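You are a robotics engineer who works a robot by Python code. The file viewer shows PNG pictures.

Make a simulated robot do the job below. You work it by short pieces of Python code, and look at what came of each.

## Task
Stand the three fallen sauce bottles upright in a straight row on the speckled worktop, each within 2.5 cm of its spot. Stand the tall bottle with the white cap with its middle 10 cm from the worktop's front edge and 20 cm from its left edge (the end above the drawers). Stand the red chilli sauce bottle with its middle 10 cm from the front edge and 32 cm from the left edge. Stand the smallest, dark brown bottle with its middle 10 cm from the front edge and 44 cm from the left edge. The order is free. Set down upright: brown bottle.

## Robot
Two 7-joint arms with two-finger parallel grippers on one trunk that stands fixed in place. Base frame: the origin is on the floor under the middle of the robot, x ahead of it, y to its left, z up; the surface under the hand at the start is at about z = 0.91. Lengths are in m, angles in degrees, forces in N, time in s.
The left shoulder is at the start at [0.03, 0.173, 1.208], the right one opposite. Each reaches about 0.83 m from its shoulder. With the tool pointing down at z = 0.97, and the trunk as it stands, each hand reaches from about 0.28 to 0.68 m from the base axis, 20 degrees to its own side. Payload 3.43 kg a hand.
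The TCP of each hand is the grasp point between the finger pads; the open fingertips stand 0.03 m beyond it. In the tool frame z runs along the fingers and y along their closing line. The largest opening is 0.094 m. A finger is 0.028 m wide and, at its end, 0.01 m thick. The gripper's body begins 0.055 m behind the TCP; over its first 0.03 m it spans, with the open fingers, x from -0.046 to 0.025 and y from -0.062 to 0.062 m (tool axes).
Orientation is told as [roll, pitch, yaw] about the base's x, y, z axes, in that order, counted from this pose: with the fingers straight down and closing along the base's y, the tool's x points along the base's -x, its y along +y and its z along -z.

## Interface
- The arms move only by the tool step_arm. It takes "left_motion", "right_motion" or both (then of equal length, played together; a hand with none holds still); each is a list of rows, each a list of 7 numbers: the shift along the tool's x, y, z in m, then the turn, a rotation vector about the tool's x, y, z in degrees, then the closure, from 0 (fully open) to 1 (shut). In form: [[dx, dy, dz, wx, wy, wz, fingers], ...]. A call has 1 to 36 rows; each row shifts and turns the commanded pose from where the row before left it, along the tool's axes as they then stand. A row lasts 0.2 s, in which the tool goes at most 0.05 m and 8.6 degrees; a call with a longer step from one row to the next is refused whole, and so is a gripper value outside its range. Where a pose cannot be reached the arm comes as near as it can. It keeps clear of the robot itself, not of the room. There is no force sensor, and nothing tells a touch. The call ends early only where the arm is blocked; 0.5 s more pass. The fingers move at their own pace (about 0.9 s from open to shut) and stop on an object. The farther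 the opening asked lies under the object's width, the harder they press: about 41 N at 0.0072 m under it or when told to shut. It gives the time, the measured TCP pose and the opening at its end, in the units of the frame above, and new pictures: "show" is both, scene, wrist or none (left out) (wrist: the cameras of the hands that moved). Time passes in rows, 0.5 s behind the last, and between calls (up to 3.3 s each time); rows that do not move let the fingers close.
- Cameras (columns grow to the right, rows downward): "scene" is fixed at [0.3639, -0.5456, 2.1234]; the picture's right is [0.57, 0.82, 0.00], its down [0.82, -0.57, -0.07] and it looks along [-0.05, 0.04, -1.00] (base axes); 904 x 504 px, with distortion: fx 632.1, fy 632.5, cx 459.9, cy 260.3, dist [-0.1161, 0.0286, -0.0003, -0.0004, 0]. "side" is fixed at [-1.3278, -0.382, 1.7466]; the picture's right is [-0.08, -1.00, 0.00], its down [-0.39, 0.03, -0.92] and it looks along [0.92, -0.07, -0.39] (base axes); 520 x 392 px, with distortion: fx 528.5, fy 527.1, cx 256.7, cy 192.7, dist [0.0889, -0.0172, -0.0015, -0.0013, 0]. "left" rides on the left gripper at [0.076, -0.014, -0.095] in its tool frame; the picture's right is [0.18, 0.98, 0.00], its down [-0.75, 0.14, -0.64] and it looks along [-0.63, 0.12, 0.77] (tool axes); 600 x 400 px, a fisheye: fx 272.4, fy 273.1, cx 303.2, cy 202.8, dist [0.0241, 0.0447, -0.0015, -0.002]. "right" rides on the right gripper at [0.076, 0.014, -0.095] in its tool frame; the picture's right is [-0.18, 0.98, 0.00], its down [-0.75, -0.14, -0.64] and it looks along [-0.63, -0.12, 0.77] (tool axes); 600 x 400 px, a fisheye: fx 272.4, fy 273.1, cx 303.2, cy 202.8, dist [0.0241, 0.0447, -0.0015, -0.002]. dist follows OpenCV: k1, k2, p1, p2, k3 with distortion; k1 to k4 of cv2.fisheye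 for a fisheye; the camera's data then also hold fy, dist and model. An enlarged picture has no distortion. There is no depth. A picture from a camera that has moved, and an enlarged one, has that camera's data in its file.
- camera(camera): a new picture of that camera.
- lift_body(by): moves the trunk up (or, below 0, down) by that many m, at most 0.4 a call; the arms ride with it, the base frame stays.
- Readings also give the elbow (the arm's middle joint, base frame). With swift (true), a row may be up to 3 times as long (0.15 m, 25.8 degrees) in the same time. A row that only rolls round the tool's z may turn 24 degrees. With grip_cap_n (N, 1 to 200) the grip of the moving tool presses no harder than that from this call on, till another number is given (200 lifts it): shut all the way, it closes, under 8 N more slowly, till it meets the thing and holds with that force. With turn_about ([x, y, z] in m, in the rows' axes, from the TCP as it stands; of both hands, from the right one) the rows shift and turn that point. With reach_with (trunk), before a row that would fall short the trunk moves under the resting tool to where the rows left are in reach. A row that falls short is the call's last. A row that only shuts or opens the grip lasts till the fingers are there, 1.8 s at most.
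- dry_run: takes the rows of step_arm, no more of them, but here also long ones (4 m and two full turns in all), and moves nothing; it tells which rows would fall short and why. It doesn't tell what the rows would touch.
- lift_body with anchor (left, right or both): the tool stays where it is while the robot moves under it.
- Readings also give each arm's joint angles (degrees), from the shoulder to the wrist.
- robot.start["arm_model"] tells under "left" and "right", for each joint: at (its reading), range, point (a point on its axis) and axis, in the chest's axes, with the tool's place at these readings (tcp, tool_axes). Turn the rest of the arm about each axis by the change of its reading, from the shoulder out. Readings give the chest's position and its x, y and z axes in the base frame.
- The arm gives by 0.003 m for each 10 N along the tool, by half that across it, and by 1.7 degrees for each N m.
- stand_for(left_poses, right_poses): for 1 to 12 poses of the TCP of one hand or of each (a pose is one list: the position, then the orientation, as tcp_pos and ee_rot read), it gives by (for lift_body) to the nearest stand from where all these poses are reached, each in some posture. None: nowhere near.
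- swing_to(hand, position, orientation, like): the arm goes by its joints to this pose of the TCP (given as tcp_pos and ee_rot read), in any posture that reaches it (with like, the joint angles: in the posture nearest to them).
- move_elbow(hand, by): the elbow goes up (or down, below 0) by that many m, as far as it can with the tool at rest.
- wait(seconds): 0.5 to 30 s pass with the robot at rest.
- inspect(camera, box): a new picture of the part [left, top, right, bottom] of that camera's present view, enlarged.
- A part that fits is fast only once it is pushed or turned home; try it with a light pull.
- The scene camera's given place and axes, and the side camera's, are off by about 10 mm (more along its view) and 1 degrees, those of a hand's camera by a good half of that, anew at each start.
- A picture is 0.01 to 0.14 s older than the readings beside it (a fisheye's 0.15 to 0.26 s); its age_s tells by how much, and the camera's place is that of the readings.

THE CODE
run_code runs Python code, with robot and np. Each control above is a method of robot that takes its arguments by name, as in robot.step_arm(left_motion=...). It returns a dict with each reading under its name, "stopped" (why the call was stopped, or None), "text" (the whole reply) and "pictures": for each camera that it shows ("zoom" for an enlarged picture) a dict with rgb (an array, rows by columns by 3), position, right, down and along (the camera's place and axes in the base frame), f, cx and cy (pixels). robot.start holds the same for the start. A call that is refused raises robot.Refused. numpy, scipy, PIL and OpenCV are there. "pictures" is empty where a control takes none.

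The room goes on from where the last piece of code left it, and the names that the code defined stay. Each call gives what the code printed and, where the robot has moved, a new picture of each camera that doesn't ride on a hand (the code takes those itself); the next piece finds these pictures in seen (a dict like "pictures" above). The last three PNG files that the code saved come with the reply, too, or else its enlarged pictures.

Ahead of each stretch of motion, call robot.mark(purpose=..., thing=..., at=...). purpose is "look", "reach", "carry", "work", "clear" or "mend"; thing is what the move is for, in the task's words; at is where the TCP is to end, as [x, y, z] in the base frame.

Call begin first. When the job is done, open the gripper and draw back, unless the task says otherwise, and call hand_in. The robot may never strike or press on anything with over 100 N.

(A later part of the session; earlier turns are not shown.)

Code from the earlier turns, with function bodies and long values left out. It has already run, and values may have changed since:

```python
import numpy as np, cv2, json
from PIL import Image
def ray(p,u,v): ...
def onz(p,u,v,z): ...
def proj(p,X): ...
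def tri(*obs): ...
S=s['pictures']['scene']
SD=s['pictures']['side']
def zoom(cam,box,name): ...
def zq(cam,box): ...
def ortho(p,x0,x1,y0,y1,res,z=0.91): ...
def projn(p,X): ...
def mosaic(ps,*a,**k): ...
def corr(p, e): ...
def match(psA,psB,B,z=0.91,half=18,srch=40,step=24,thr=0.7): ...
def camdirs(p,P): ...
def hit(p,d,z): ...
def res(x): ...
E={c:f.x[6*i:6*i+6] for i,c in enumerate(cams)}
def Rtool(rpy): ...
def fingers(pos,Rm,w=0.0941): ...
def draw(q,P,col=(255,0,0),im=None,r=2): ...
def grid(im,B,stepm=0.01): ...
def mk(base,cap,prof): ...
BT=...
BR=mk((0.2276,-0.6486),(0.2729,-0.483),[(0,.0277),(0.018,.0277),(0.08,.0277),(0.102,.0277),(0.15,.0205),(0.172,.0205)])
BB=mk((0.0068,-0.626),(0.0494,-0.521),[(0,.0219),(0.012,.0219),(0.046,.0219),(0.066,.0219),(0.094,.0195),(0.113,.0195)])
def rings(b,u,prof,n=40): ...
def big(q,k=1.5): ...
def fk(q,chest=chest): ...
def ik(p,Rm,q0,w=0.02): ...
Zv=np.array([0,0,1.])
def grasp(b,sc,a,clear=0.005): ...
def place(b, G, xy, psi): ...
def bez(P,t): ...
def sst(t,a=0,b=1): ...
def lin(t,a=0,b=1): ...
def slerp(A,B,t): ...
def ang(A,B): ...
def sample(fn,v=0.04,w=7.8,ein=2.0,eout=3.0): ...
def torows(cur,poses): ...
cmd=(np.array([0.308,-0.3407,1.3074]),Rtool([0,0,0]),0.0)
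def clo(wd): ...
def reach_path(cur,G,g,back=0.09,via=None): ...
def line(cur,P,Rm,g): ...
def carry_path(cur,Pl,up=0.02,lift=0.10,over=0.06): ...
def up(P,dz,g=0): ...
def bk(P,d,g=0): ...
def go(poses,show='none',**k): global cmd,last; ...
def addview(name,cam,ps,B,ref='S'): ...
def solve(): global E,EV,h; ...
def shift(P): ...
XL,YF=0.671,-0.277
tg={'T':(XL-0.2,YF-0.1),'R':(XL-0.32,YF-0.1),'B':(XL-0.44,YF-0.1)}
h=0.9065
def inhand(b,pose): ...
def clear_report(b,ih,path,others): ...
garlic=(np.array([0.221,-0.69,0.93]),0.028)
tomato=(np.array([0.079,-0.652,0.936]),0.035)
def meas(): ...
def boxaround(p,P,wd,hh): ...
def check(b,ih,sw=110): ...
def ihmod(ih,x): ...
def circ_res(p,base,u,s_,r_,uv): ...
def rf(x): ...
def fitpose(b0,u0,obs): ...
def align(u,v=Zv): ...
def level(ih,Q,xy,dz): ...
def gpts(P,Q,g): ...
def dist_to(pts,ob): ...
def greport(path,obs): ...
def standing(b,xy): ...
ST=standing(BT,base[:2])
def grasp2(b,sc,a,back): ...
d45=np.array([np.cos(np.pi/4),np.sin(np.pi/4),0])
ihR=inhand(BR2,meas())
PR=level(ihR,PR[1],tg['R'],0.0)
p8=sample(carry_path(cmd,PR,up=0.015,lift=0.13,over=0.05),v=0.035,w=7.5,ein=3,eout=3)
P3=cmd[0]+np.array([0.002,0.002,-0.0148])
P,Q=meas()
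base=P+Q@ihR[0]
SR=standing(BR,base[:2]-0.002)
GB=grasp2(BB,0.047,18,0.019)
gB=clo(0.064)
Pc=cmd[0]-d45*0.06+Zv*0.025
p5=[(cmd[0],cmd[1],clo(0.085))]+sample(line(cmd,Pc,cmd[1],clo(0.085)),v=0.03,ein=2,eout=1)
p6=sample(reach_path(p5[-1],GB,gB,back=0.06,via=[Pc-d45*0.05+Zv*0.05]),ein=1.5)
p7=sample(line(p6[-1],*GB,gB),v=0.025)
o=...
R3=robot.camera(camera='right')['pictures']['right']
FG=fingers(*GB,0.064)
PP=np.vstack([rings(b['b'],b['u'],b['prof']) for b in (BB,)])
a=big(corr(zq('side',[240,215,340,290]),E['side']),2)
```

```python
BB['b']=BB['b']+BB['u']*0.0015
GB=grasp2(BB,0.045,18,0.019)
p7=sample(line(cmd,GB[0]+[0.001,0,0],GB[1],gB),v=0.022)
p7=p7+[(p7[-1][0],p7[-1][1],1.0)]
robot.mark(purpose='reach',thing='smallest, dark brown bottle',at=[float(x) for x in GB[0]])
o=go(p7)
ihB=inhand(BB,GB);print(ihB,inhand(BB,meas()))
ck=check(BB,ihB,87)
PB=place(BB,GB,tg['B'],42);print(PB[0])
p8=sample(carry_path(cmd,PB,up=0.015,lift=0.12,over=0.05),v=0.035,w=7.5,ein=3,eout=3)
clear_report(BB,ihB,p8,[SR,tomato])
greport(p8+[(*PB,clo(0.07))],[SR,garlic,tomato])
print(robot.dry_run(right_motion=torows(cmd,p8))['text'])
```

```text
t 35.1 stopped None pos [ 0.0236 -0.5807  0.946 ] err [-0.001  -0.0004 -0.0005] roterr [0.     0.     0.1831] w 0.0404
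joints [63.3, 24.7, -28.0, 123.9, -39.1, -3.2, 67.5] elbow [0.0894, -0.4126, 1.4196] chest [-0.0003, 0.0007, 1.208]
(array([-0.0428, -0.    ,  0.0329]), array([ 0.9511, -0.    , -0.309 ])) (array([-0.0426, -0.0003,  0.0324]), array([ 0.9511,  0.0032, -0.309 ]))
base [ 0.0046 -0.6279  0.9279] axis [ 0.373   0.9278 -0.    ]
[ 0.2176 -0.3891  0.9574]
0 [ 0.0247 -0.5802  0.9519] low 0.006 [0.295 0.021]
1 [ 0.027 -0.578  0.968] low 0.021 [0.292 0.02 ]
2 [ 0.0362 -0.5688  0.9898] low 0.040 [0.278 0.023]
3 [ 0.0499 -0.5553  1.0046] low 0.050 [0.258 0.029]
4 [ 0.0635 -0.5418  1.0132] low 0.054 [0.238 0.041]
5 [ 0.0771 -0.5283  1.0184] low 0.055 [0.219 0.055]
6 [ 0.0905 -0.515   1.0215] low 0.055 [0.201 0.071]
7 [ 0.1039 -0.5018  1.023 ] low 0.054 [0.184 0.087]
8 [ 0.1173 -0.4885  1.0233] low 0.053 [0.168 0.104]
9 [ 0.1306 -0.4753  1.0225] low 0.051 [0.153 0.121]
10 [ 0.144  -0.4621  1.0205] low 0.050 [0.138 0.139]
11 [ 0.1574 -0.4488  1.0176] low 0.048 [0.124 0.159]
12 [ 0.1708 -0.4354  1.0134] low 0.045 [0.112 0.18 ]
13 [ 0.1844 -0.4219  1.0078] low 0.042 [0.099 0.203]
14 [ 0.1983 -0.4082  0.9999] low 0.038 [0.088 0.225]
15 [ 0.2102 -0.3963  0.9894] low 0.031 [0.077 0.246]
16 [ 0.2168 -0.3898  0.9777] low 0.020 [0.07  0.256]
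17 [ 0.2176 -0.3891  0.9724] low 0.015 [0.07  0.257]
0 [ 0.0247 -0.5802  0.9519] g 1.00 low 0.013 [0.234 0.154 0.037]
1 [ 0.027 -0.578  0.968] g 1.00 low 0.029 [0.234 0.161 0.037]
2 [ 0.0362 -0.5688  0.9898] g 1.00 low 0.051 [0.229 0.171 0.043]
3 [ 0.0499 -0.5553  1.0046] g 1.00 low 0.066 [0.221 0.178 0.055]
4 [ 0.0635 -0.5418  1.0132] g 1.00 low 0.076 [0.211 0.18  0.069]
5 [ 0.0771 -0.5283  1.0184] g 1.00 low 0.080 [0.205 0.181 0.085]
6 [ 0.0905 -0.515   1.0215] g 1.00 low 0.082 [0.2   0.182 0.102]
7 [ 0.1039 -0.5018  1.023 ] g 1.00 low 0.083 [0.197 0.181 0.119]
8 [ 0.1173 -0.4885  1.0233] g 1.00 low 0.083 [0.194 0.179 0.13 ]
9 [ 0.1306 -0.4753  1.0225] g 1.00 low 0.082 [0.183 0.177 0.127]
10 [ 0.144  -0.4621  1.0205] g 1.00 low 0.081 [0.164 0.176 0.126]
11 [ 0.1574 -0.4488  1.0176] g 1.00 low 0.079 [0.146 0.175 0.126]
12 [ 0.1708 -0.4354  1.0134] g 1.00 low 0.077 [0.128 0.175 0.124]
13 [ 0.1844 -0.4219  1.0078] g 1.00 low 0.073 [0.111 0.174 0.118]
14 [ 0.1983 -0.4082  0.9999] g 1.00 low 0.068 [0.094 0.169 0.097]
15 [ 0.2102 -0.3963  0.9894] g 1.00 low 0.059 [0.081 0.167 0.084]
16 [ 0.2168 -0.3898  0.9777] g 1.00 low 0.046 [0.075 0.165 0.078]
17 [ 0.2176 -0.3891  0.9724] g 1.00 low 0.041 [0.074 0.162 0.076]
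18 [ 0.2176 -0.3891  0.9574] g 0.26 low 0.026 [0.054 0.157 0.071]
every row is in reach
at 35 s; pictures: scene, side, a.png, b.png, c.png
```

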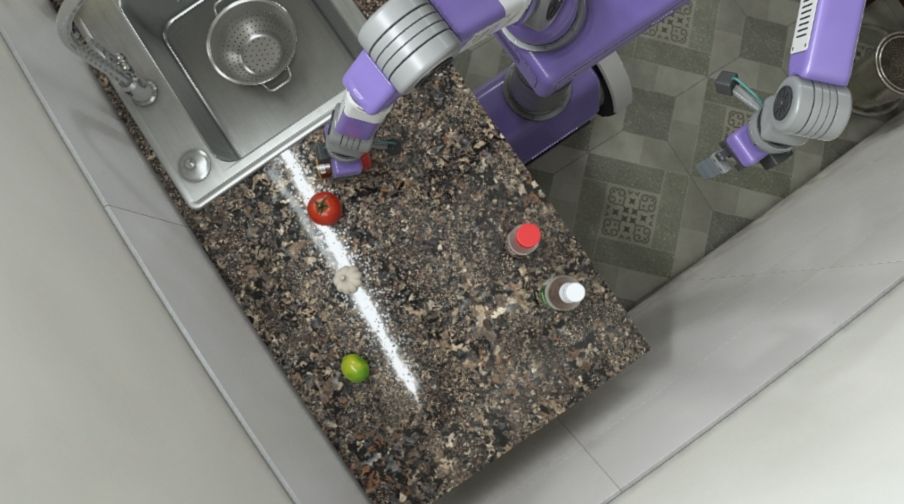

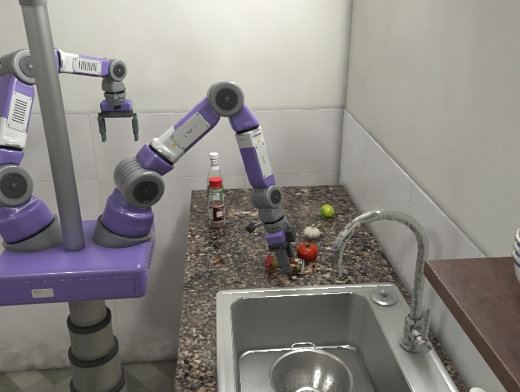

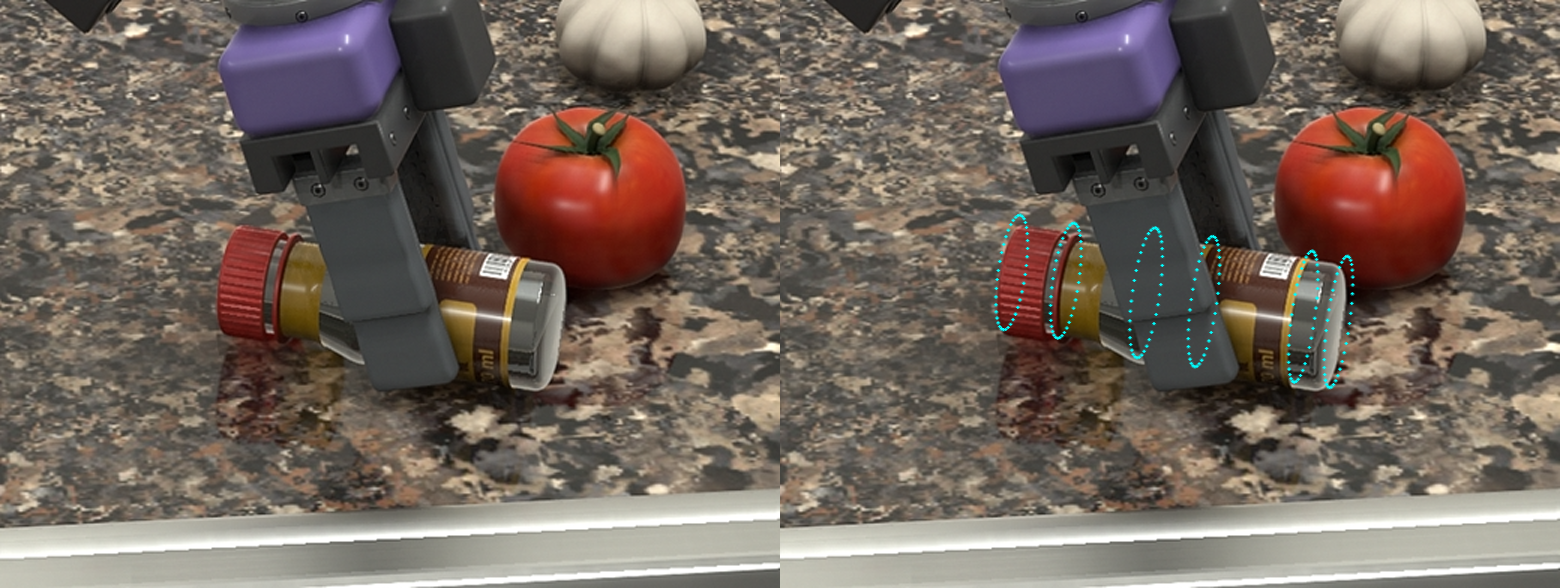

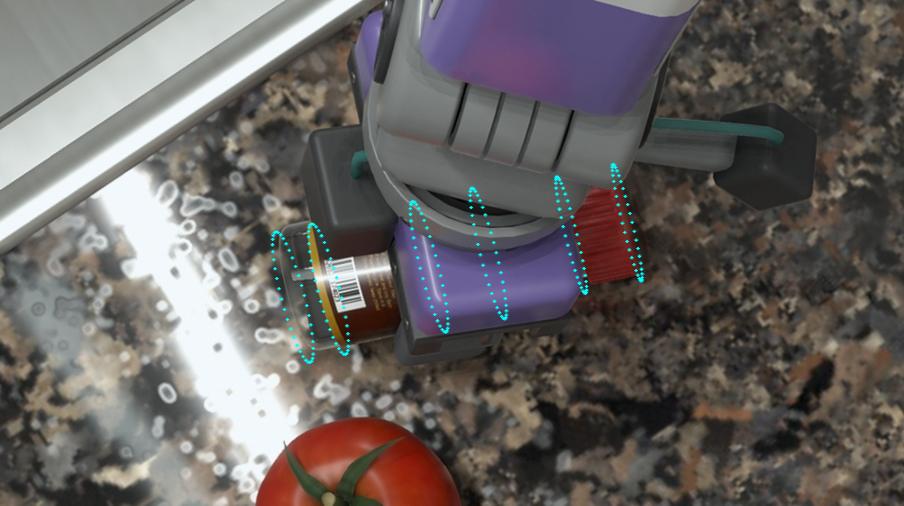

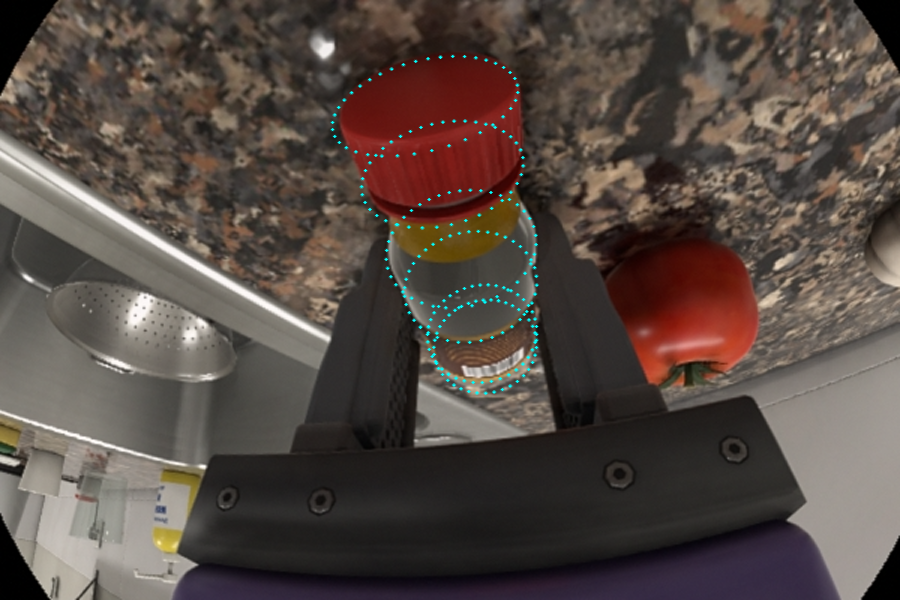

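```python
BB2=dict(BB);BB2['u']=BB['u']+np.array([0,0,-0.012]);BB2['u']/=np.linalg.norm(BB2['u'])
ihB=inhand(BB2,GB);PB=level(ihB,PB[1],np.array(tg['B'])+0.001,0.0)
p8=sample(carry_path(cmd,PB,up=0.015,lift=0.13,over=0.05),v=0.035,w=7.2,ein=3.5,eout=3)
robot.mark(purpose='carry',thing='smallest, dark brown bottle',at=[float(x) for x in PB[0]])
o=go(p8)
ck=check(BB,ihB,75)
```

```text
t 39.1 stopped None pos [ 0.2195 -0.3899  0.9731] err [ 0.0014 -0.0014  0.0009] roterr [ 0.0094 -0.1431 -0.0865] w 0.0404
joints [107.0, 46.0, 28.8, 115.8, 37.3, 59.8, 17.2] elbow [-0.0291, -0.4763, 1.3118] chest [-0.0002, 0.0006, 1.208]
base [ 0.2335 -0.3774  0.9225] axis [-0.0025 -0.0002  1.    ]
at 39 s; pictures: scene, side, a.png, b.png, c.png
```

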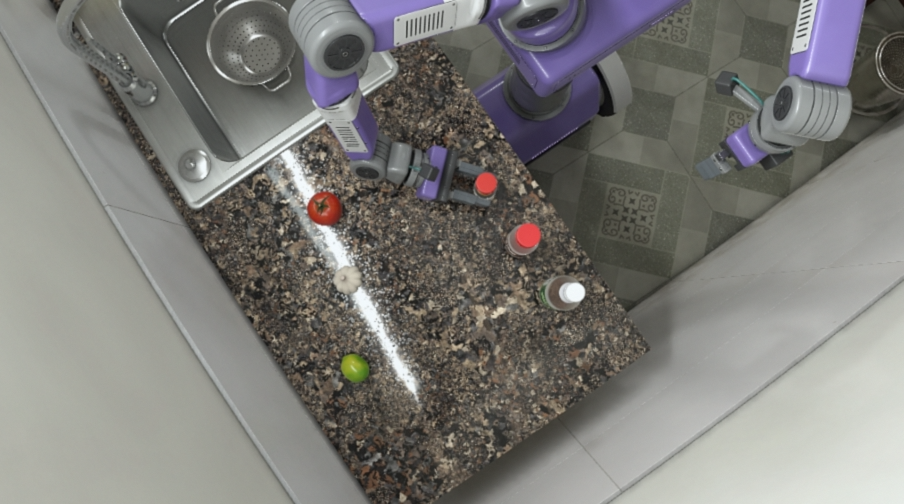

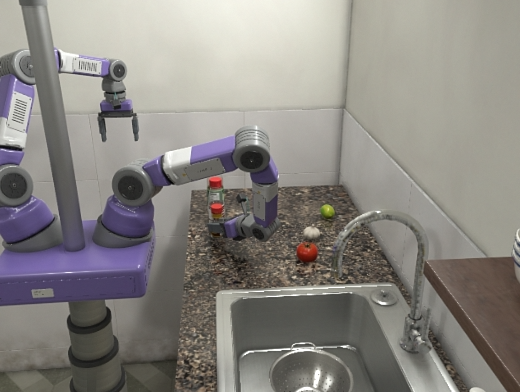

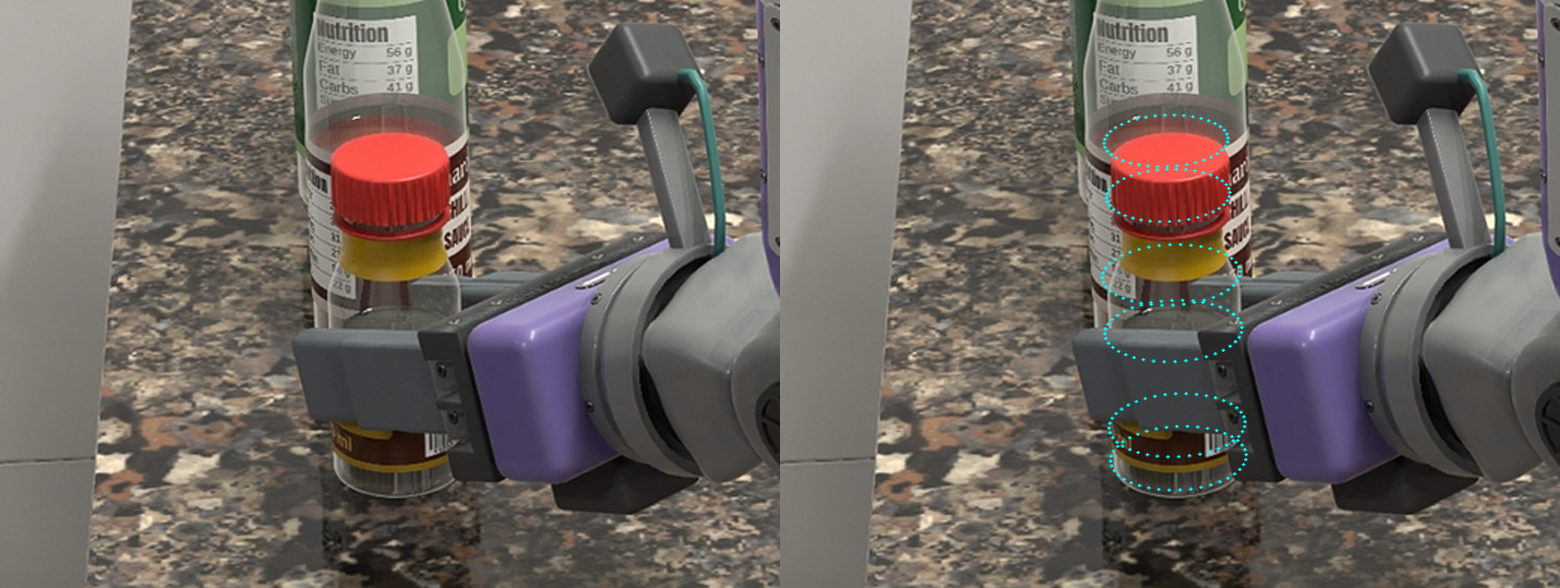

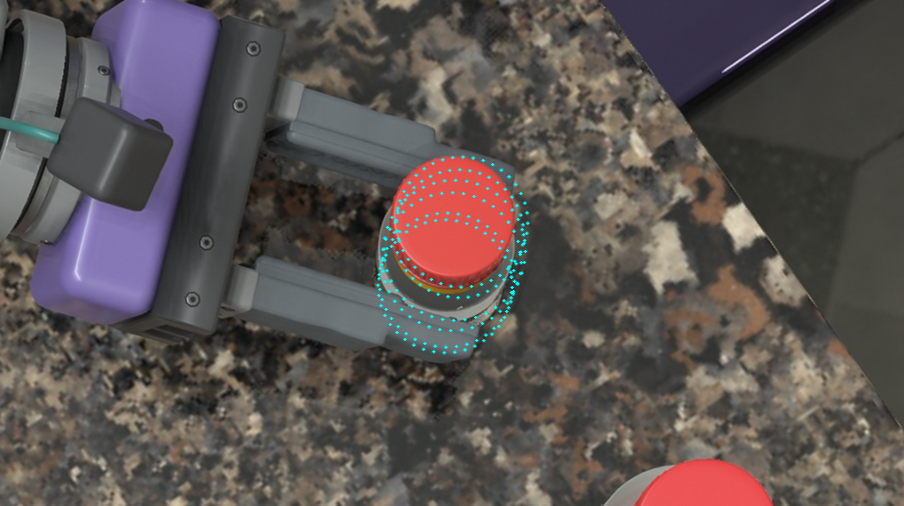

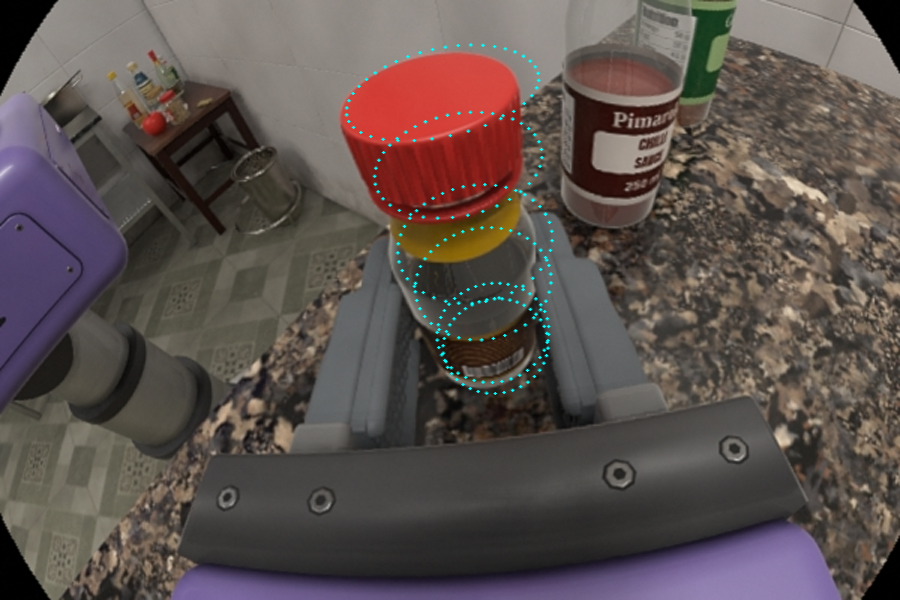

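```python
P3=cmd[0]+np.array([0.0,0.001,-0.0138])
robot.mark(purpose='carry',thing='smallest, dark brown bottle',at=[float(x) for x in P3])
o=go(sample(line(cmd,P3,cmd[1],1.0),v=0.006,ein=1,eout=2))
P,Q=meas();base=P+Q@ihB[0];print(base,Q@ihB[1])
a=big(corr(zq('side',boxaround(corr(SD,E['side']),base+Zv*0.02,60,45)),E['side']),1.5)
Image.fromarray(np.hstack([a['rgb'],draw(a,rings(np.array([0.231,-0.377,h]),Zv,[(0,0.0195)]),(0,255,255),r=1)])).save('a.png')
SB=standing(BB,(0.231,-0.377))
d42=np.array([np.cos(np.radians(42)),np.sin(np.radians(42)),0])
c0=cmd;Pe=c0[0]-d42*0.085+Zv*0.13;g1=clo(0.072)
p9=[(c0[0],c0[1],g1)]+sample(lambda t:(bez([c0[0],c0[0]-d42*0.075+Zv*0.025,Pe],t),c0[1],g1*(1-sst(t,0.4,0.9))),v=0.035,ein=2.5,eout=3)
greport(p9,[SB,SR,tomato])
print(robot.dry_run(right_motion=torows(cmd,p9))['text'])
```

```text
t 40.1 stopped None pos [ 0.218  -0.3885  0.96  ] err [-0.0001 -0.001   0.0016] roterr [ 0.0095 -0.1431  0.0135] w 0.0404
joints [106.3, 48.4, 28.0, 114.4, 36.8, 59.1, 16.5] elbow [-0.0299, -0.4762, 1.3004] chest [-0.0003, 0.0009, 1.2081]
[ 0.232  -0.376   0.9094] [-0.0025 -0.0002  1.    ]
0 [ 0.2181 -0.3875  0.9584] g 0.23 low 0.026 [0.013 0.052 0.071]
1 [ 0.2137 -0.3915  0.9605] g 0.23 low 0.028 [0.013 0.058 0.068]
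2 [ 0.2011 -0.4028  0.9687] g 0.23 low 0.036 [0.014 0.074 0.062]
3 [ 0.1838 -0.4184  0.9874] g 0.23 low 0.055 [0.026 0.096 0.064]
4 [ 0.1702 -0.4306  1.0129] g 0.17 low 0.081 [0.042 0.113 0.08 ]
5 [ 0.1614 -0.4385  1.042 ] g 0.05 low 0.110 [0.06  0.127 0.104]
6 [ 0.157  -0.4425  1.0675] g 0.00 low 0.135 [0.073 0.136 0.124]
7 [ 0.1554 -0.444   1.0831] g 0.00 low 0.151 [0.081 0.138 0.135]
8 [ 0.155  -0.4444  1.0884] g 0.00 low 0.156 [0.084 0.139 0.139]
every row is in reach
at 40 s; pictures: scene, side, a.png
```

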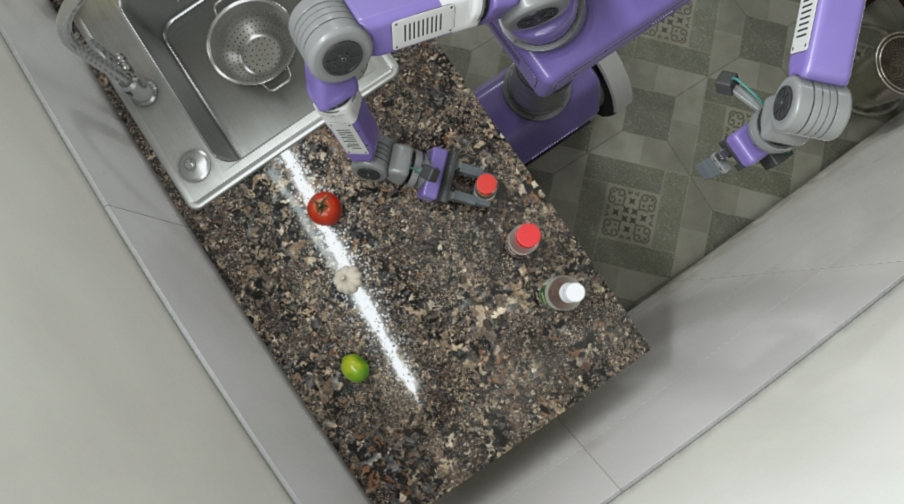

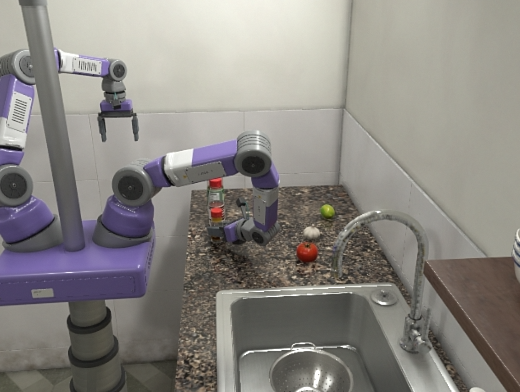

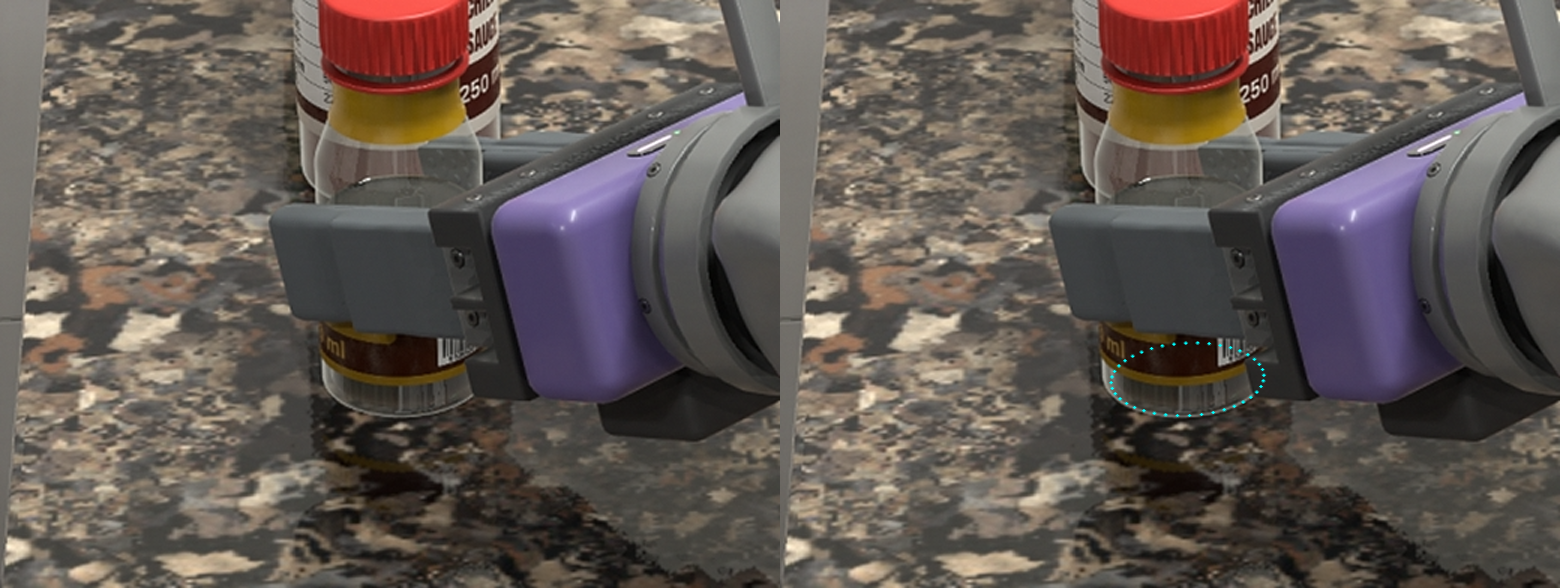

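```python
robot.mark(purpose='clear',thing='smallest, dark brown bottle',at=[float(x) for x in Pe])
o=go(p9)
zs=corr(zq('scene',[420,160,700,370]),E['scene'])
Bf=(0.17,0.70,-0.45,-0.25,0.0004)
rowsim=[]
for zz in (h,):
    im=grid(ortho(zs,*Bf,z=zz)[0],Bf);rowsim.append(im)
PPf=np.vstack([rings(np.array([*tg[k],h]),Zv,b['prof'][-1:]+b['prof'][:1]) for k,b in (('T',BT),('R',BR),('B',BB))])
edge=np.vstack([np.c_[np.linspace(.15,XL,40),np.full(40,YF),np.full(40,h)],np.c_[np.full(20,XL),np.linspace(-.5,YF,20),np.full(20,h)]])
Image.fromarray(draw(big(zs),np.vstack([PPf,edge]),(0,255,255),r=1)).save('a.png')
a=big(corr(zq('side',[170,140,340,280]),E['side']),2);Image.fromarray(a['rgb']).save('b.png')
rgb=zs['rgb'].astype(int)
for k,b in (('T',BT),('R',BR),('B',BB)):
    u0,v0=projn(zs,[*tg[k],h+b['L']])[0];yy,xx=np.mgrid[:rgb.shape[0],:rgb.shape[1]]
    m=(np.hypot(xx-u0,yy-v0)<45)&((rgb.min(2)>225) if k=='T' else ((rgb[...,0]>200)&(rgb[...,1]<120)))
    X=onz(zs,xx[m].mean(),yy[m].mean(),h+b['L']);print(k,'from left %.1f cm, from front %.1f cm'%((XL-X[0])*100,(YF-X[1])*100),m.sum())
now=robot.camera(camera='scene')['pictures']['scene']['rgb']
Image.fromarray(np.hstack([S['rgb'][130:400,280:480],now[130:400,280:480]])).resize((1200,810)).save('c.png')
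```

```text
t 43.2 stopped None pos [ 0.1552 -0.4448  1.0885] err [ 0.0002 -0.0004  0.0001] roterr [-0.2146  0.0585  0.0183] w 0.094
joints [112.5, 27.1, 24.0, 111.8, 36.9, 83.9, 22.4] elbow [-0.0241, -0.4275, 1.4085] chest [-0.0003, 0.0007, 1.2082]
T from left 20.1 cm, from front 10.0 cm 1637
R from left 32.1 cm, from front 10.1 cm 2433
B from left 44.1 cm, from front 10.0 cm 1681
at 43 s; pictures: scene, side, a.png, b.png, c.png
```

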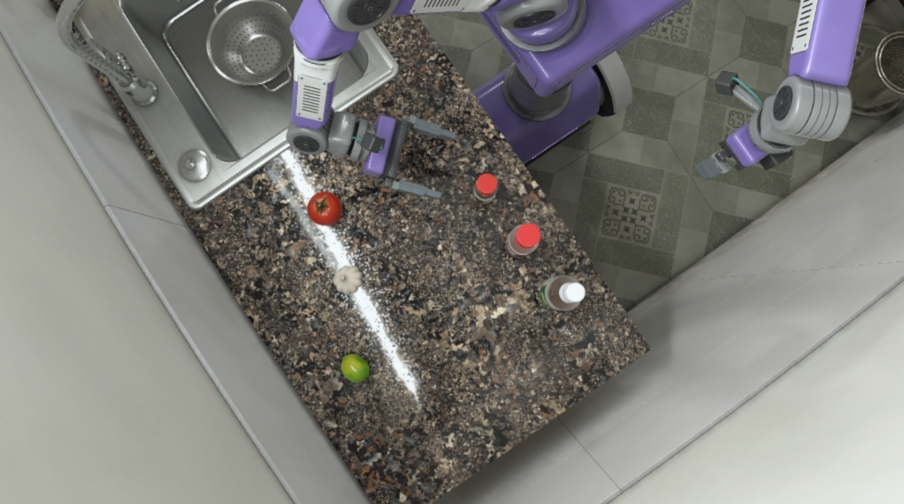

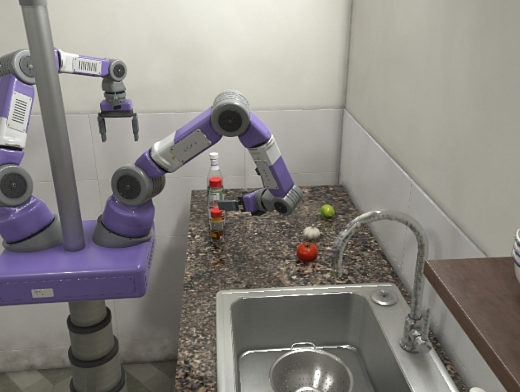

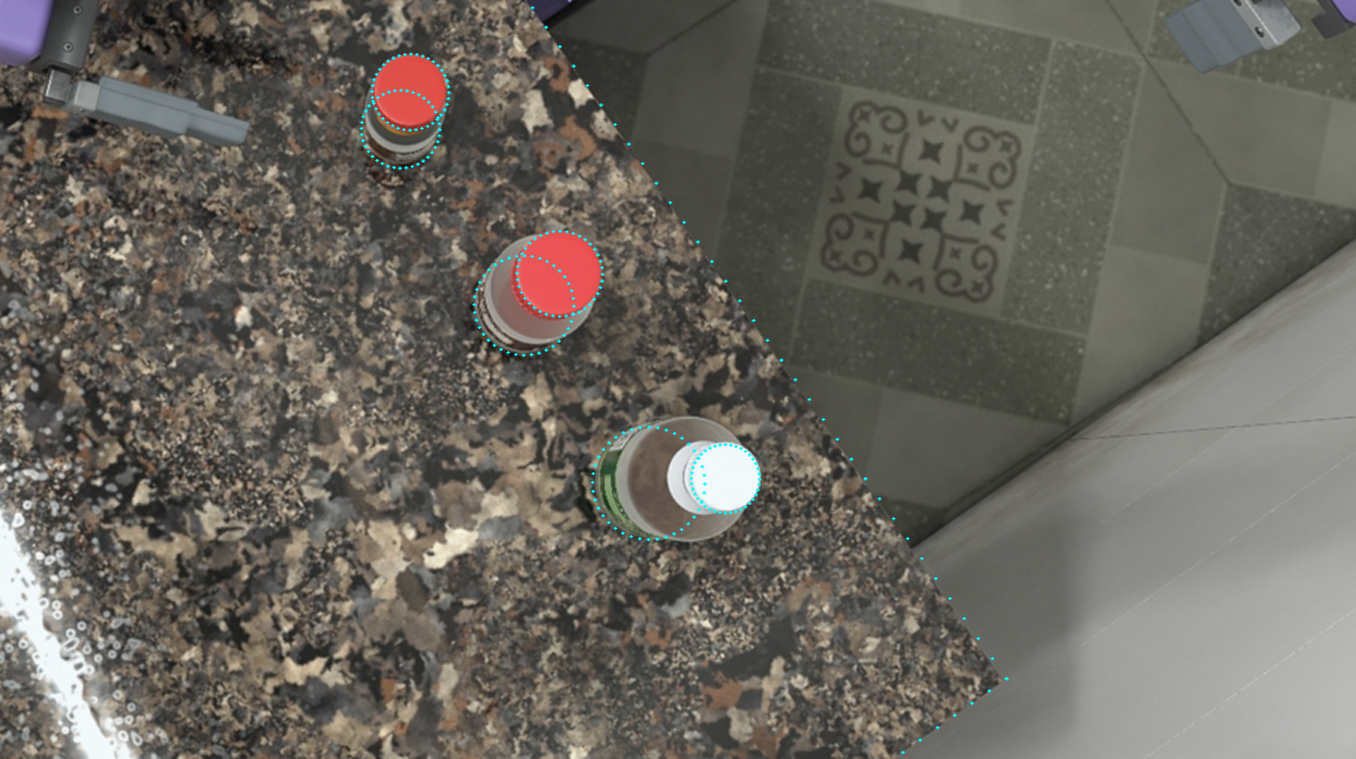

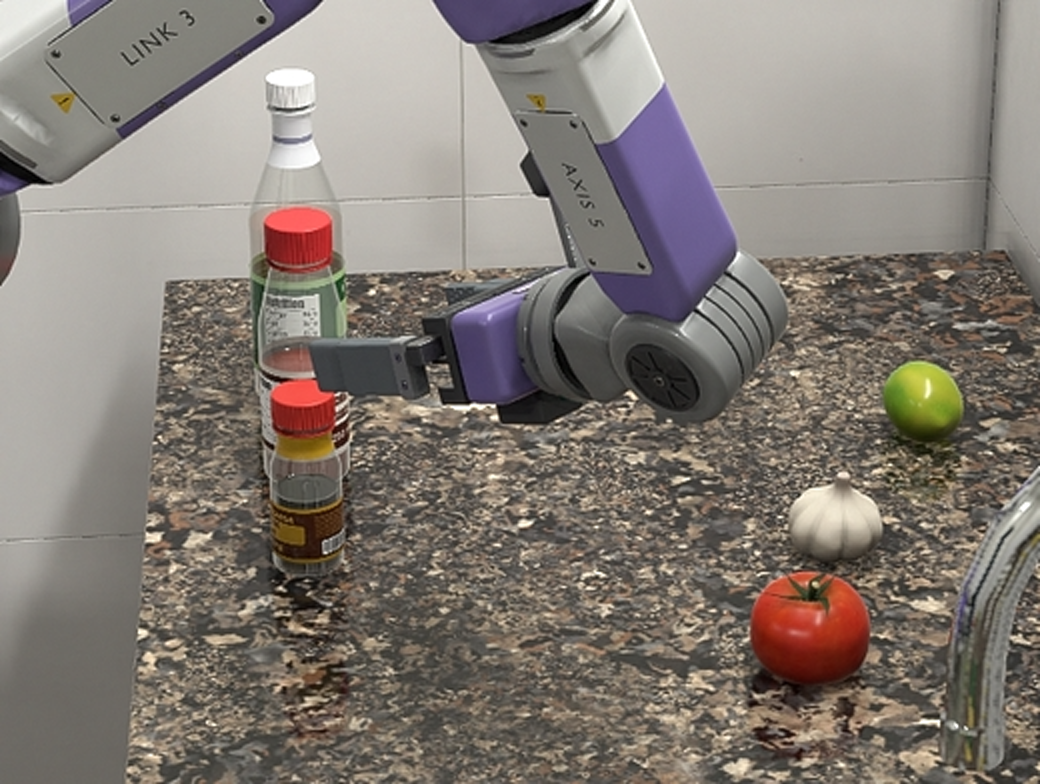

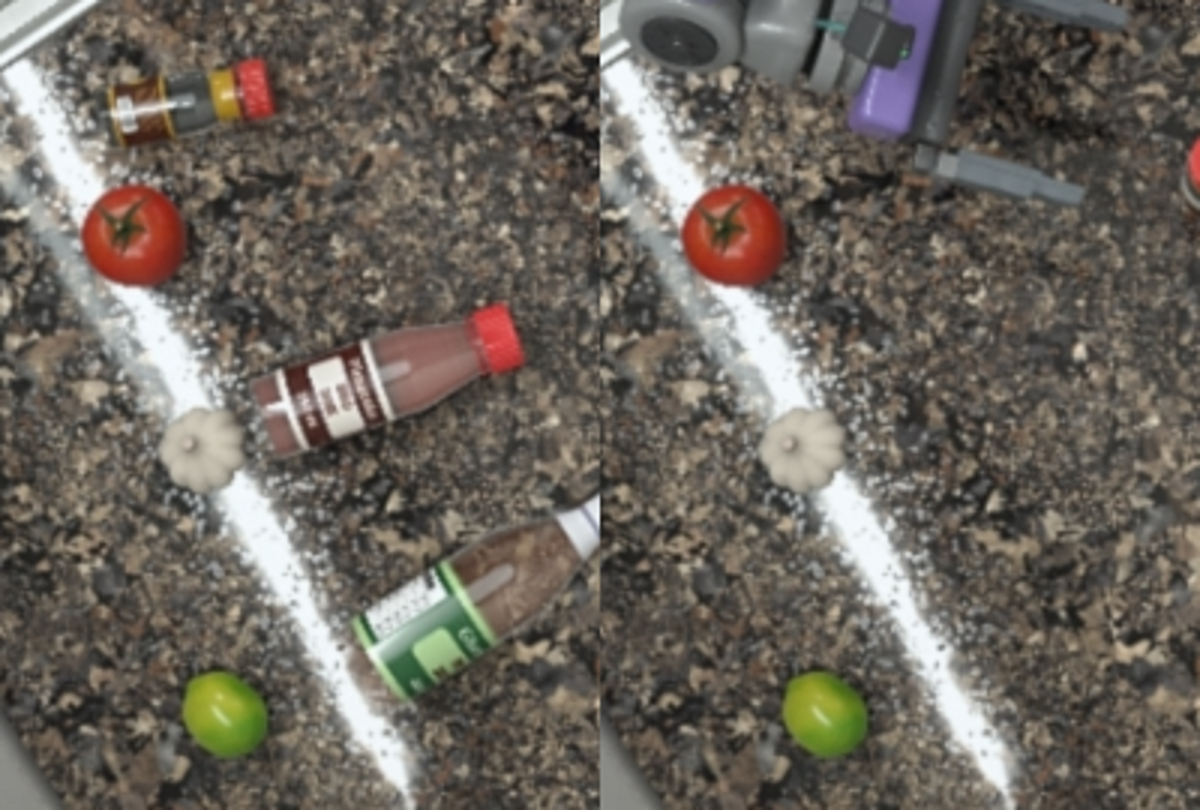

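Request:
hand_in()

```text
Handed in.
```

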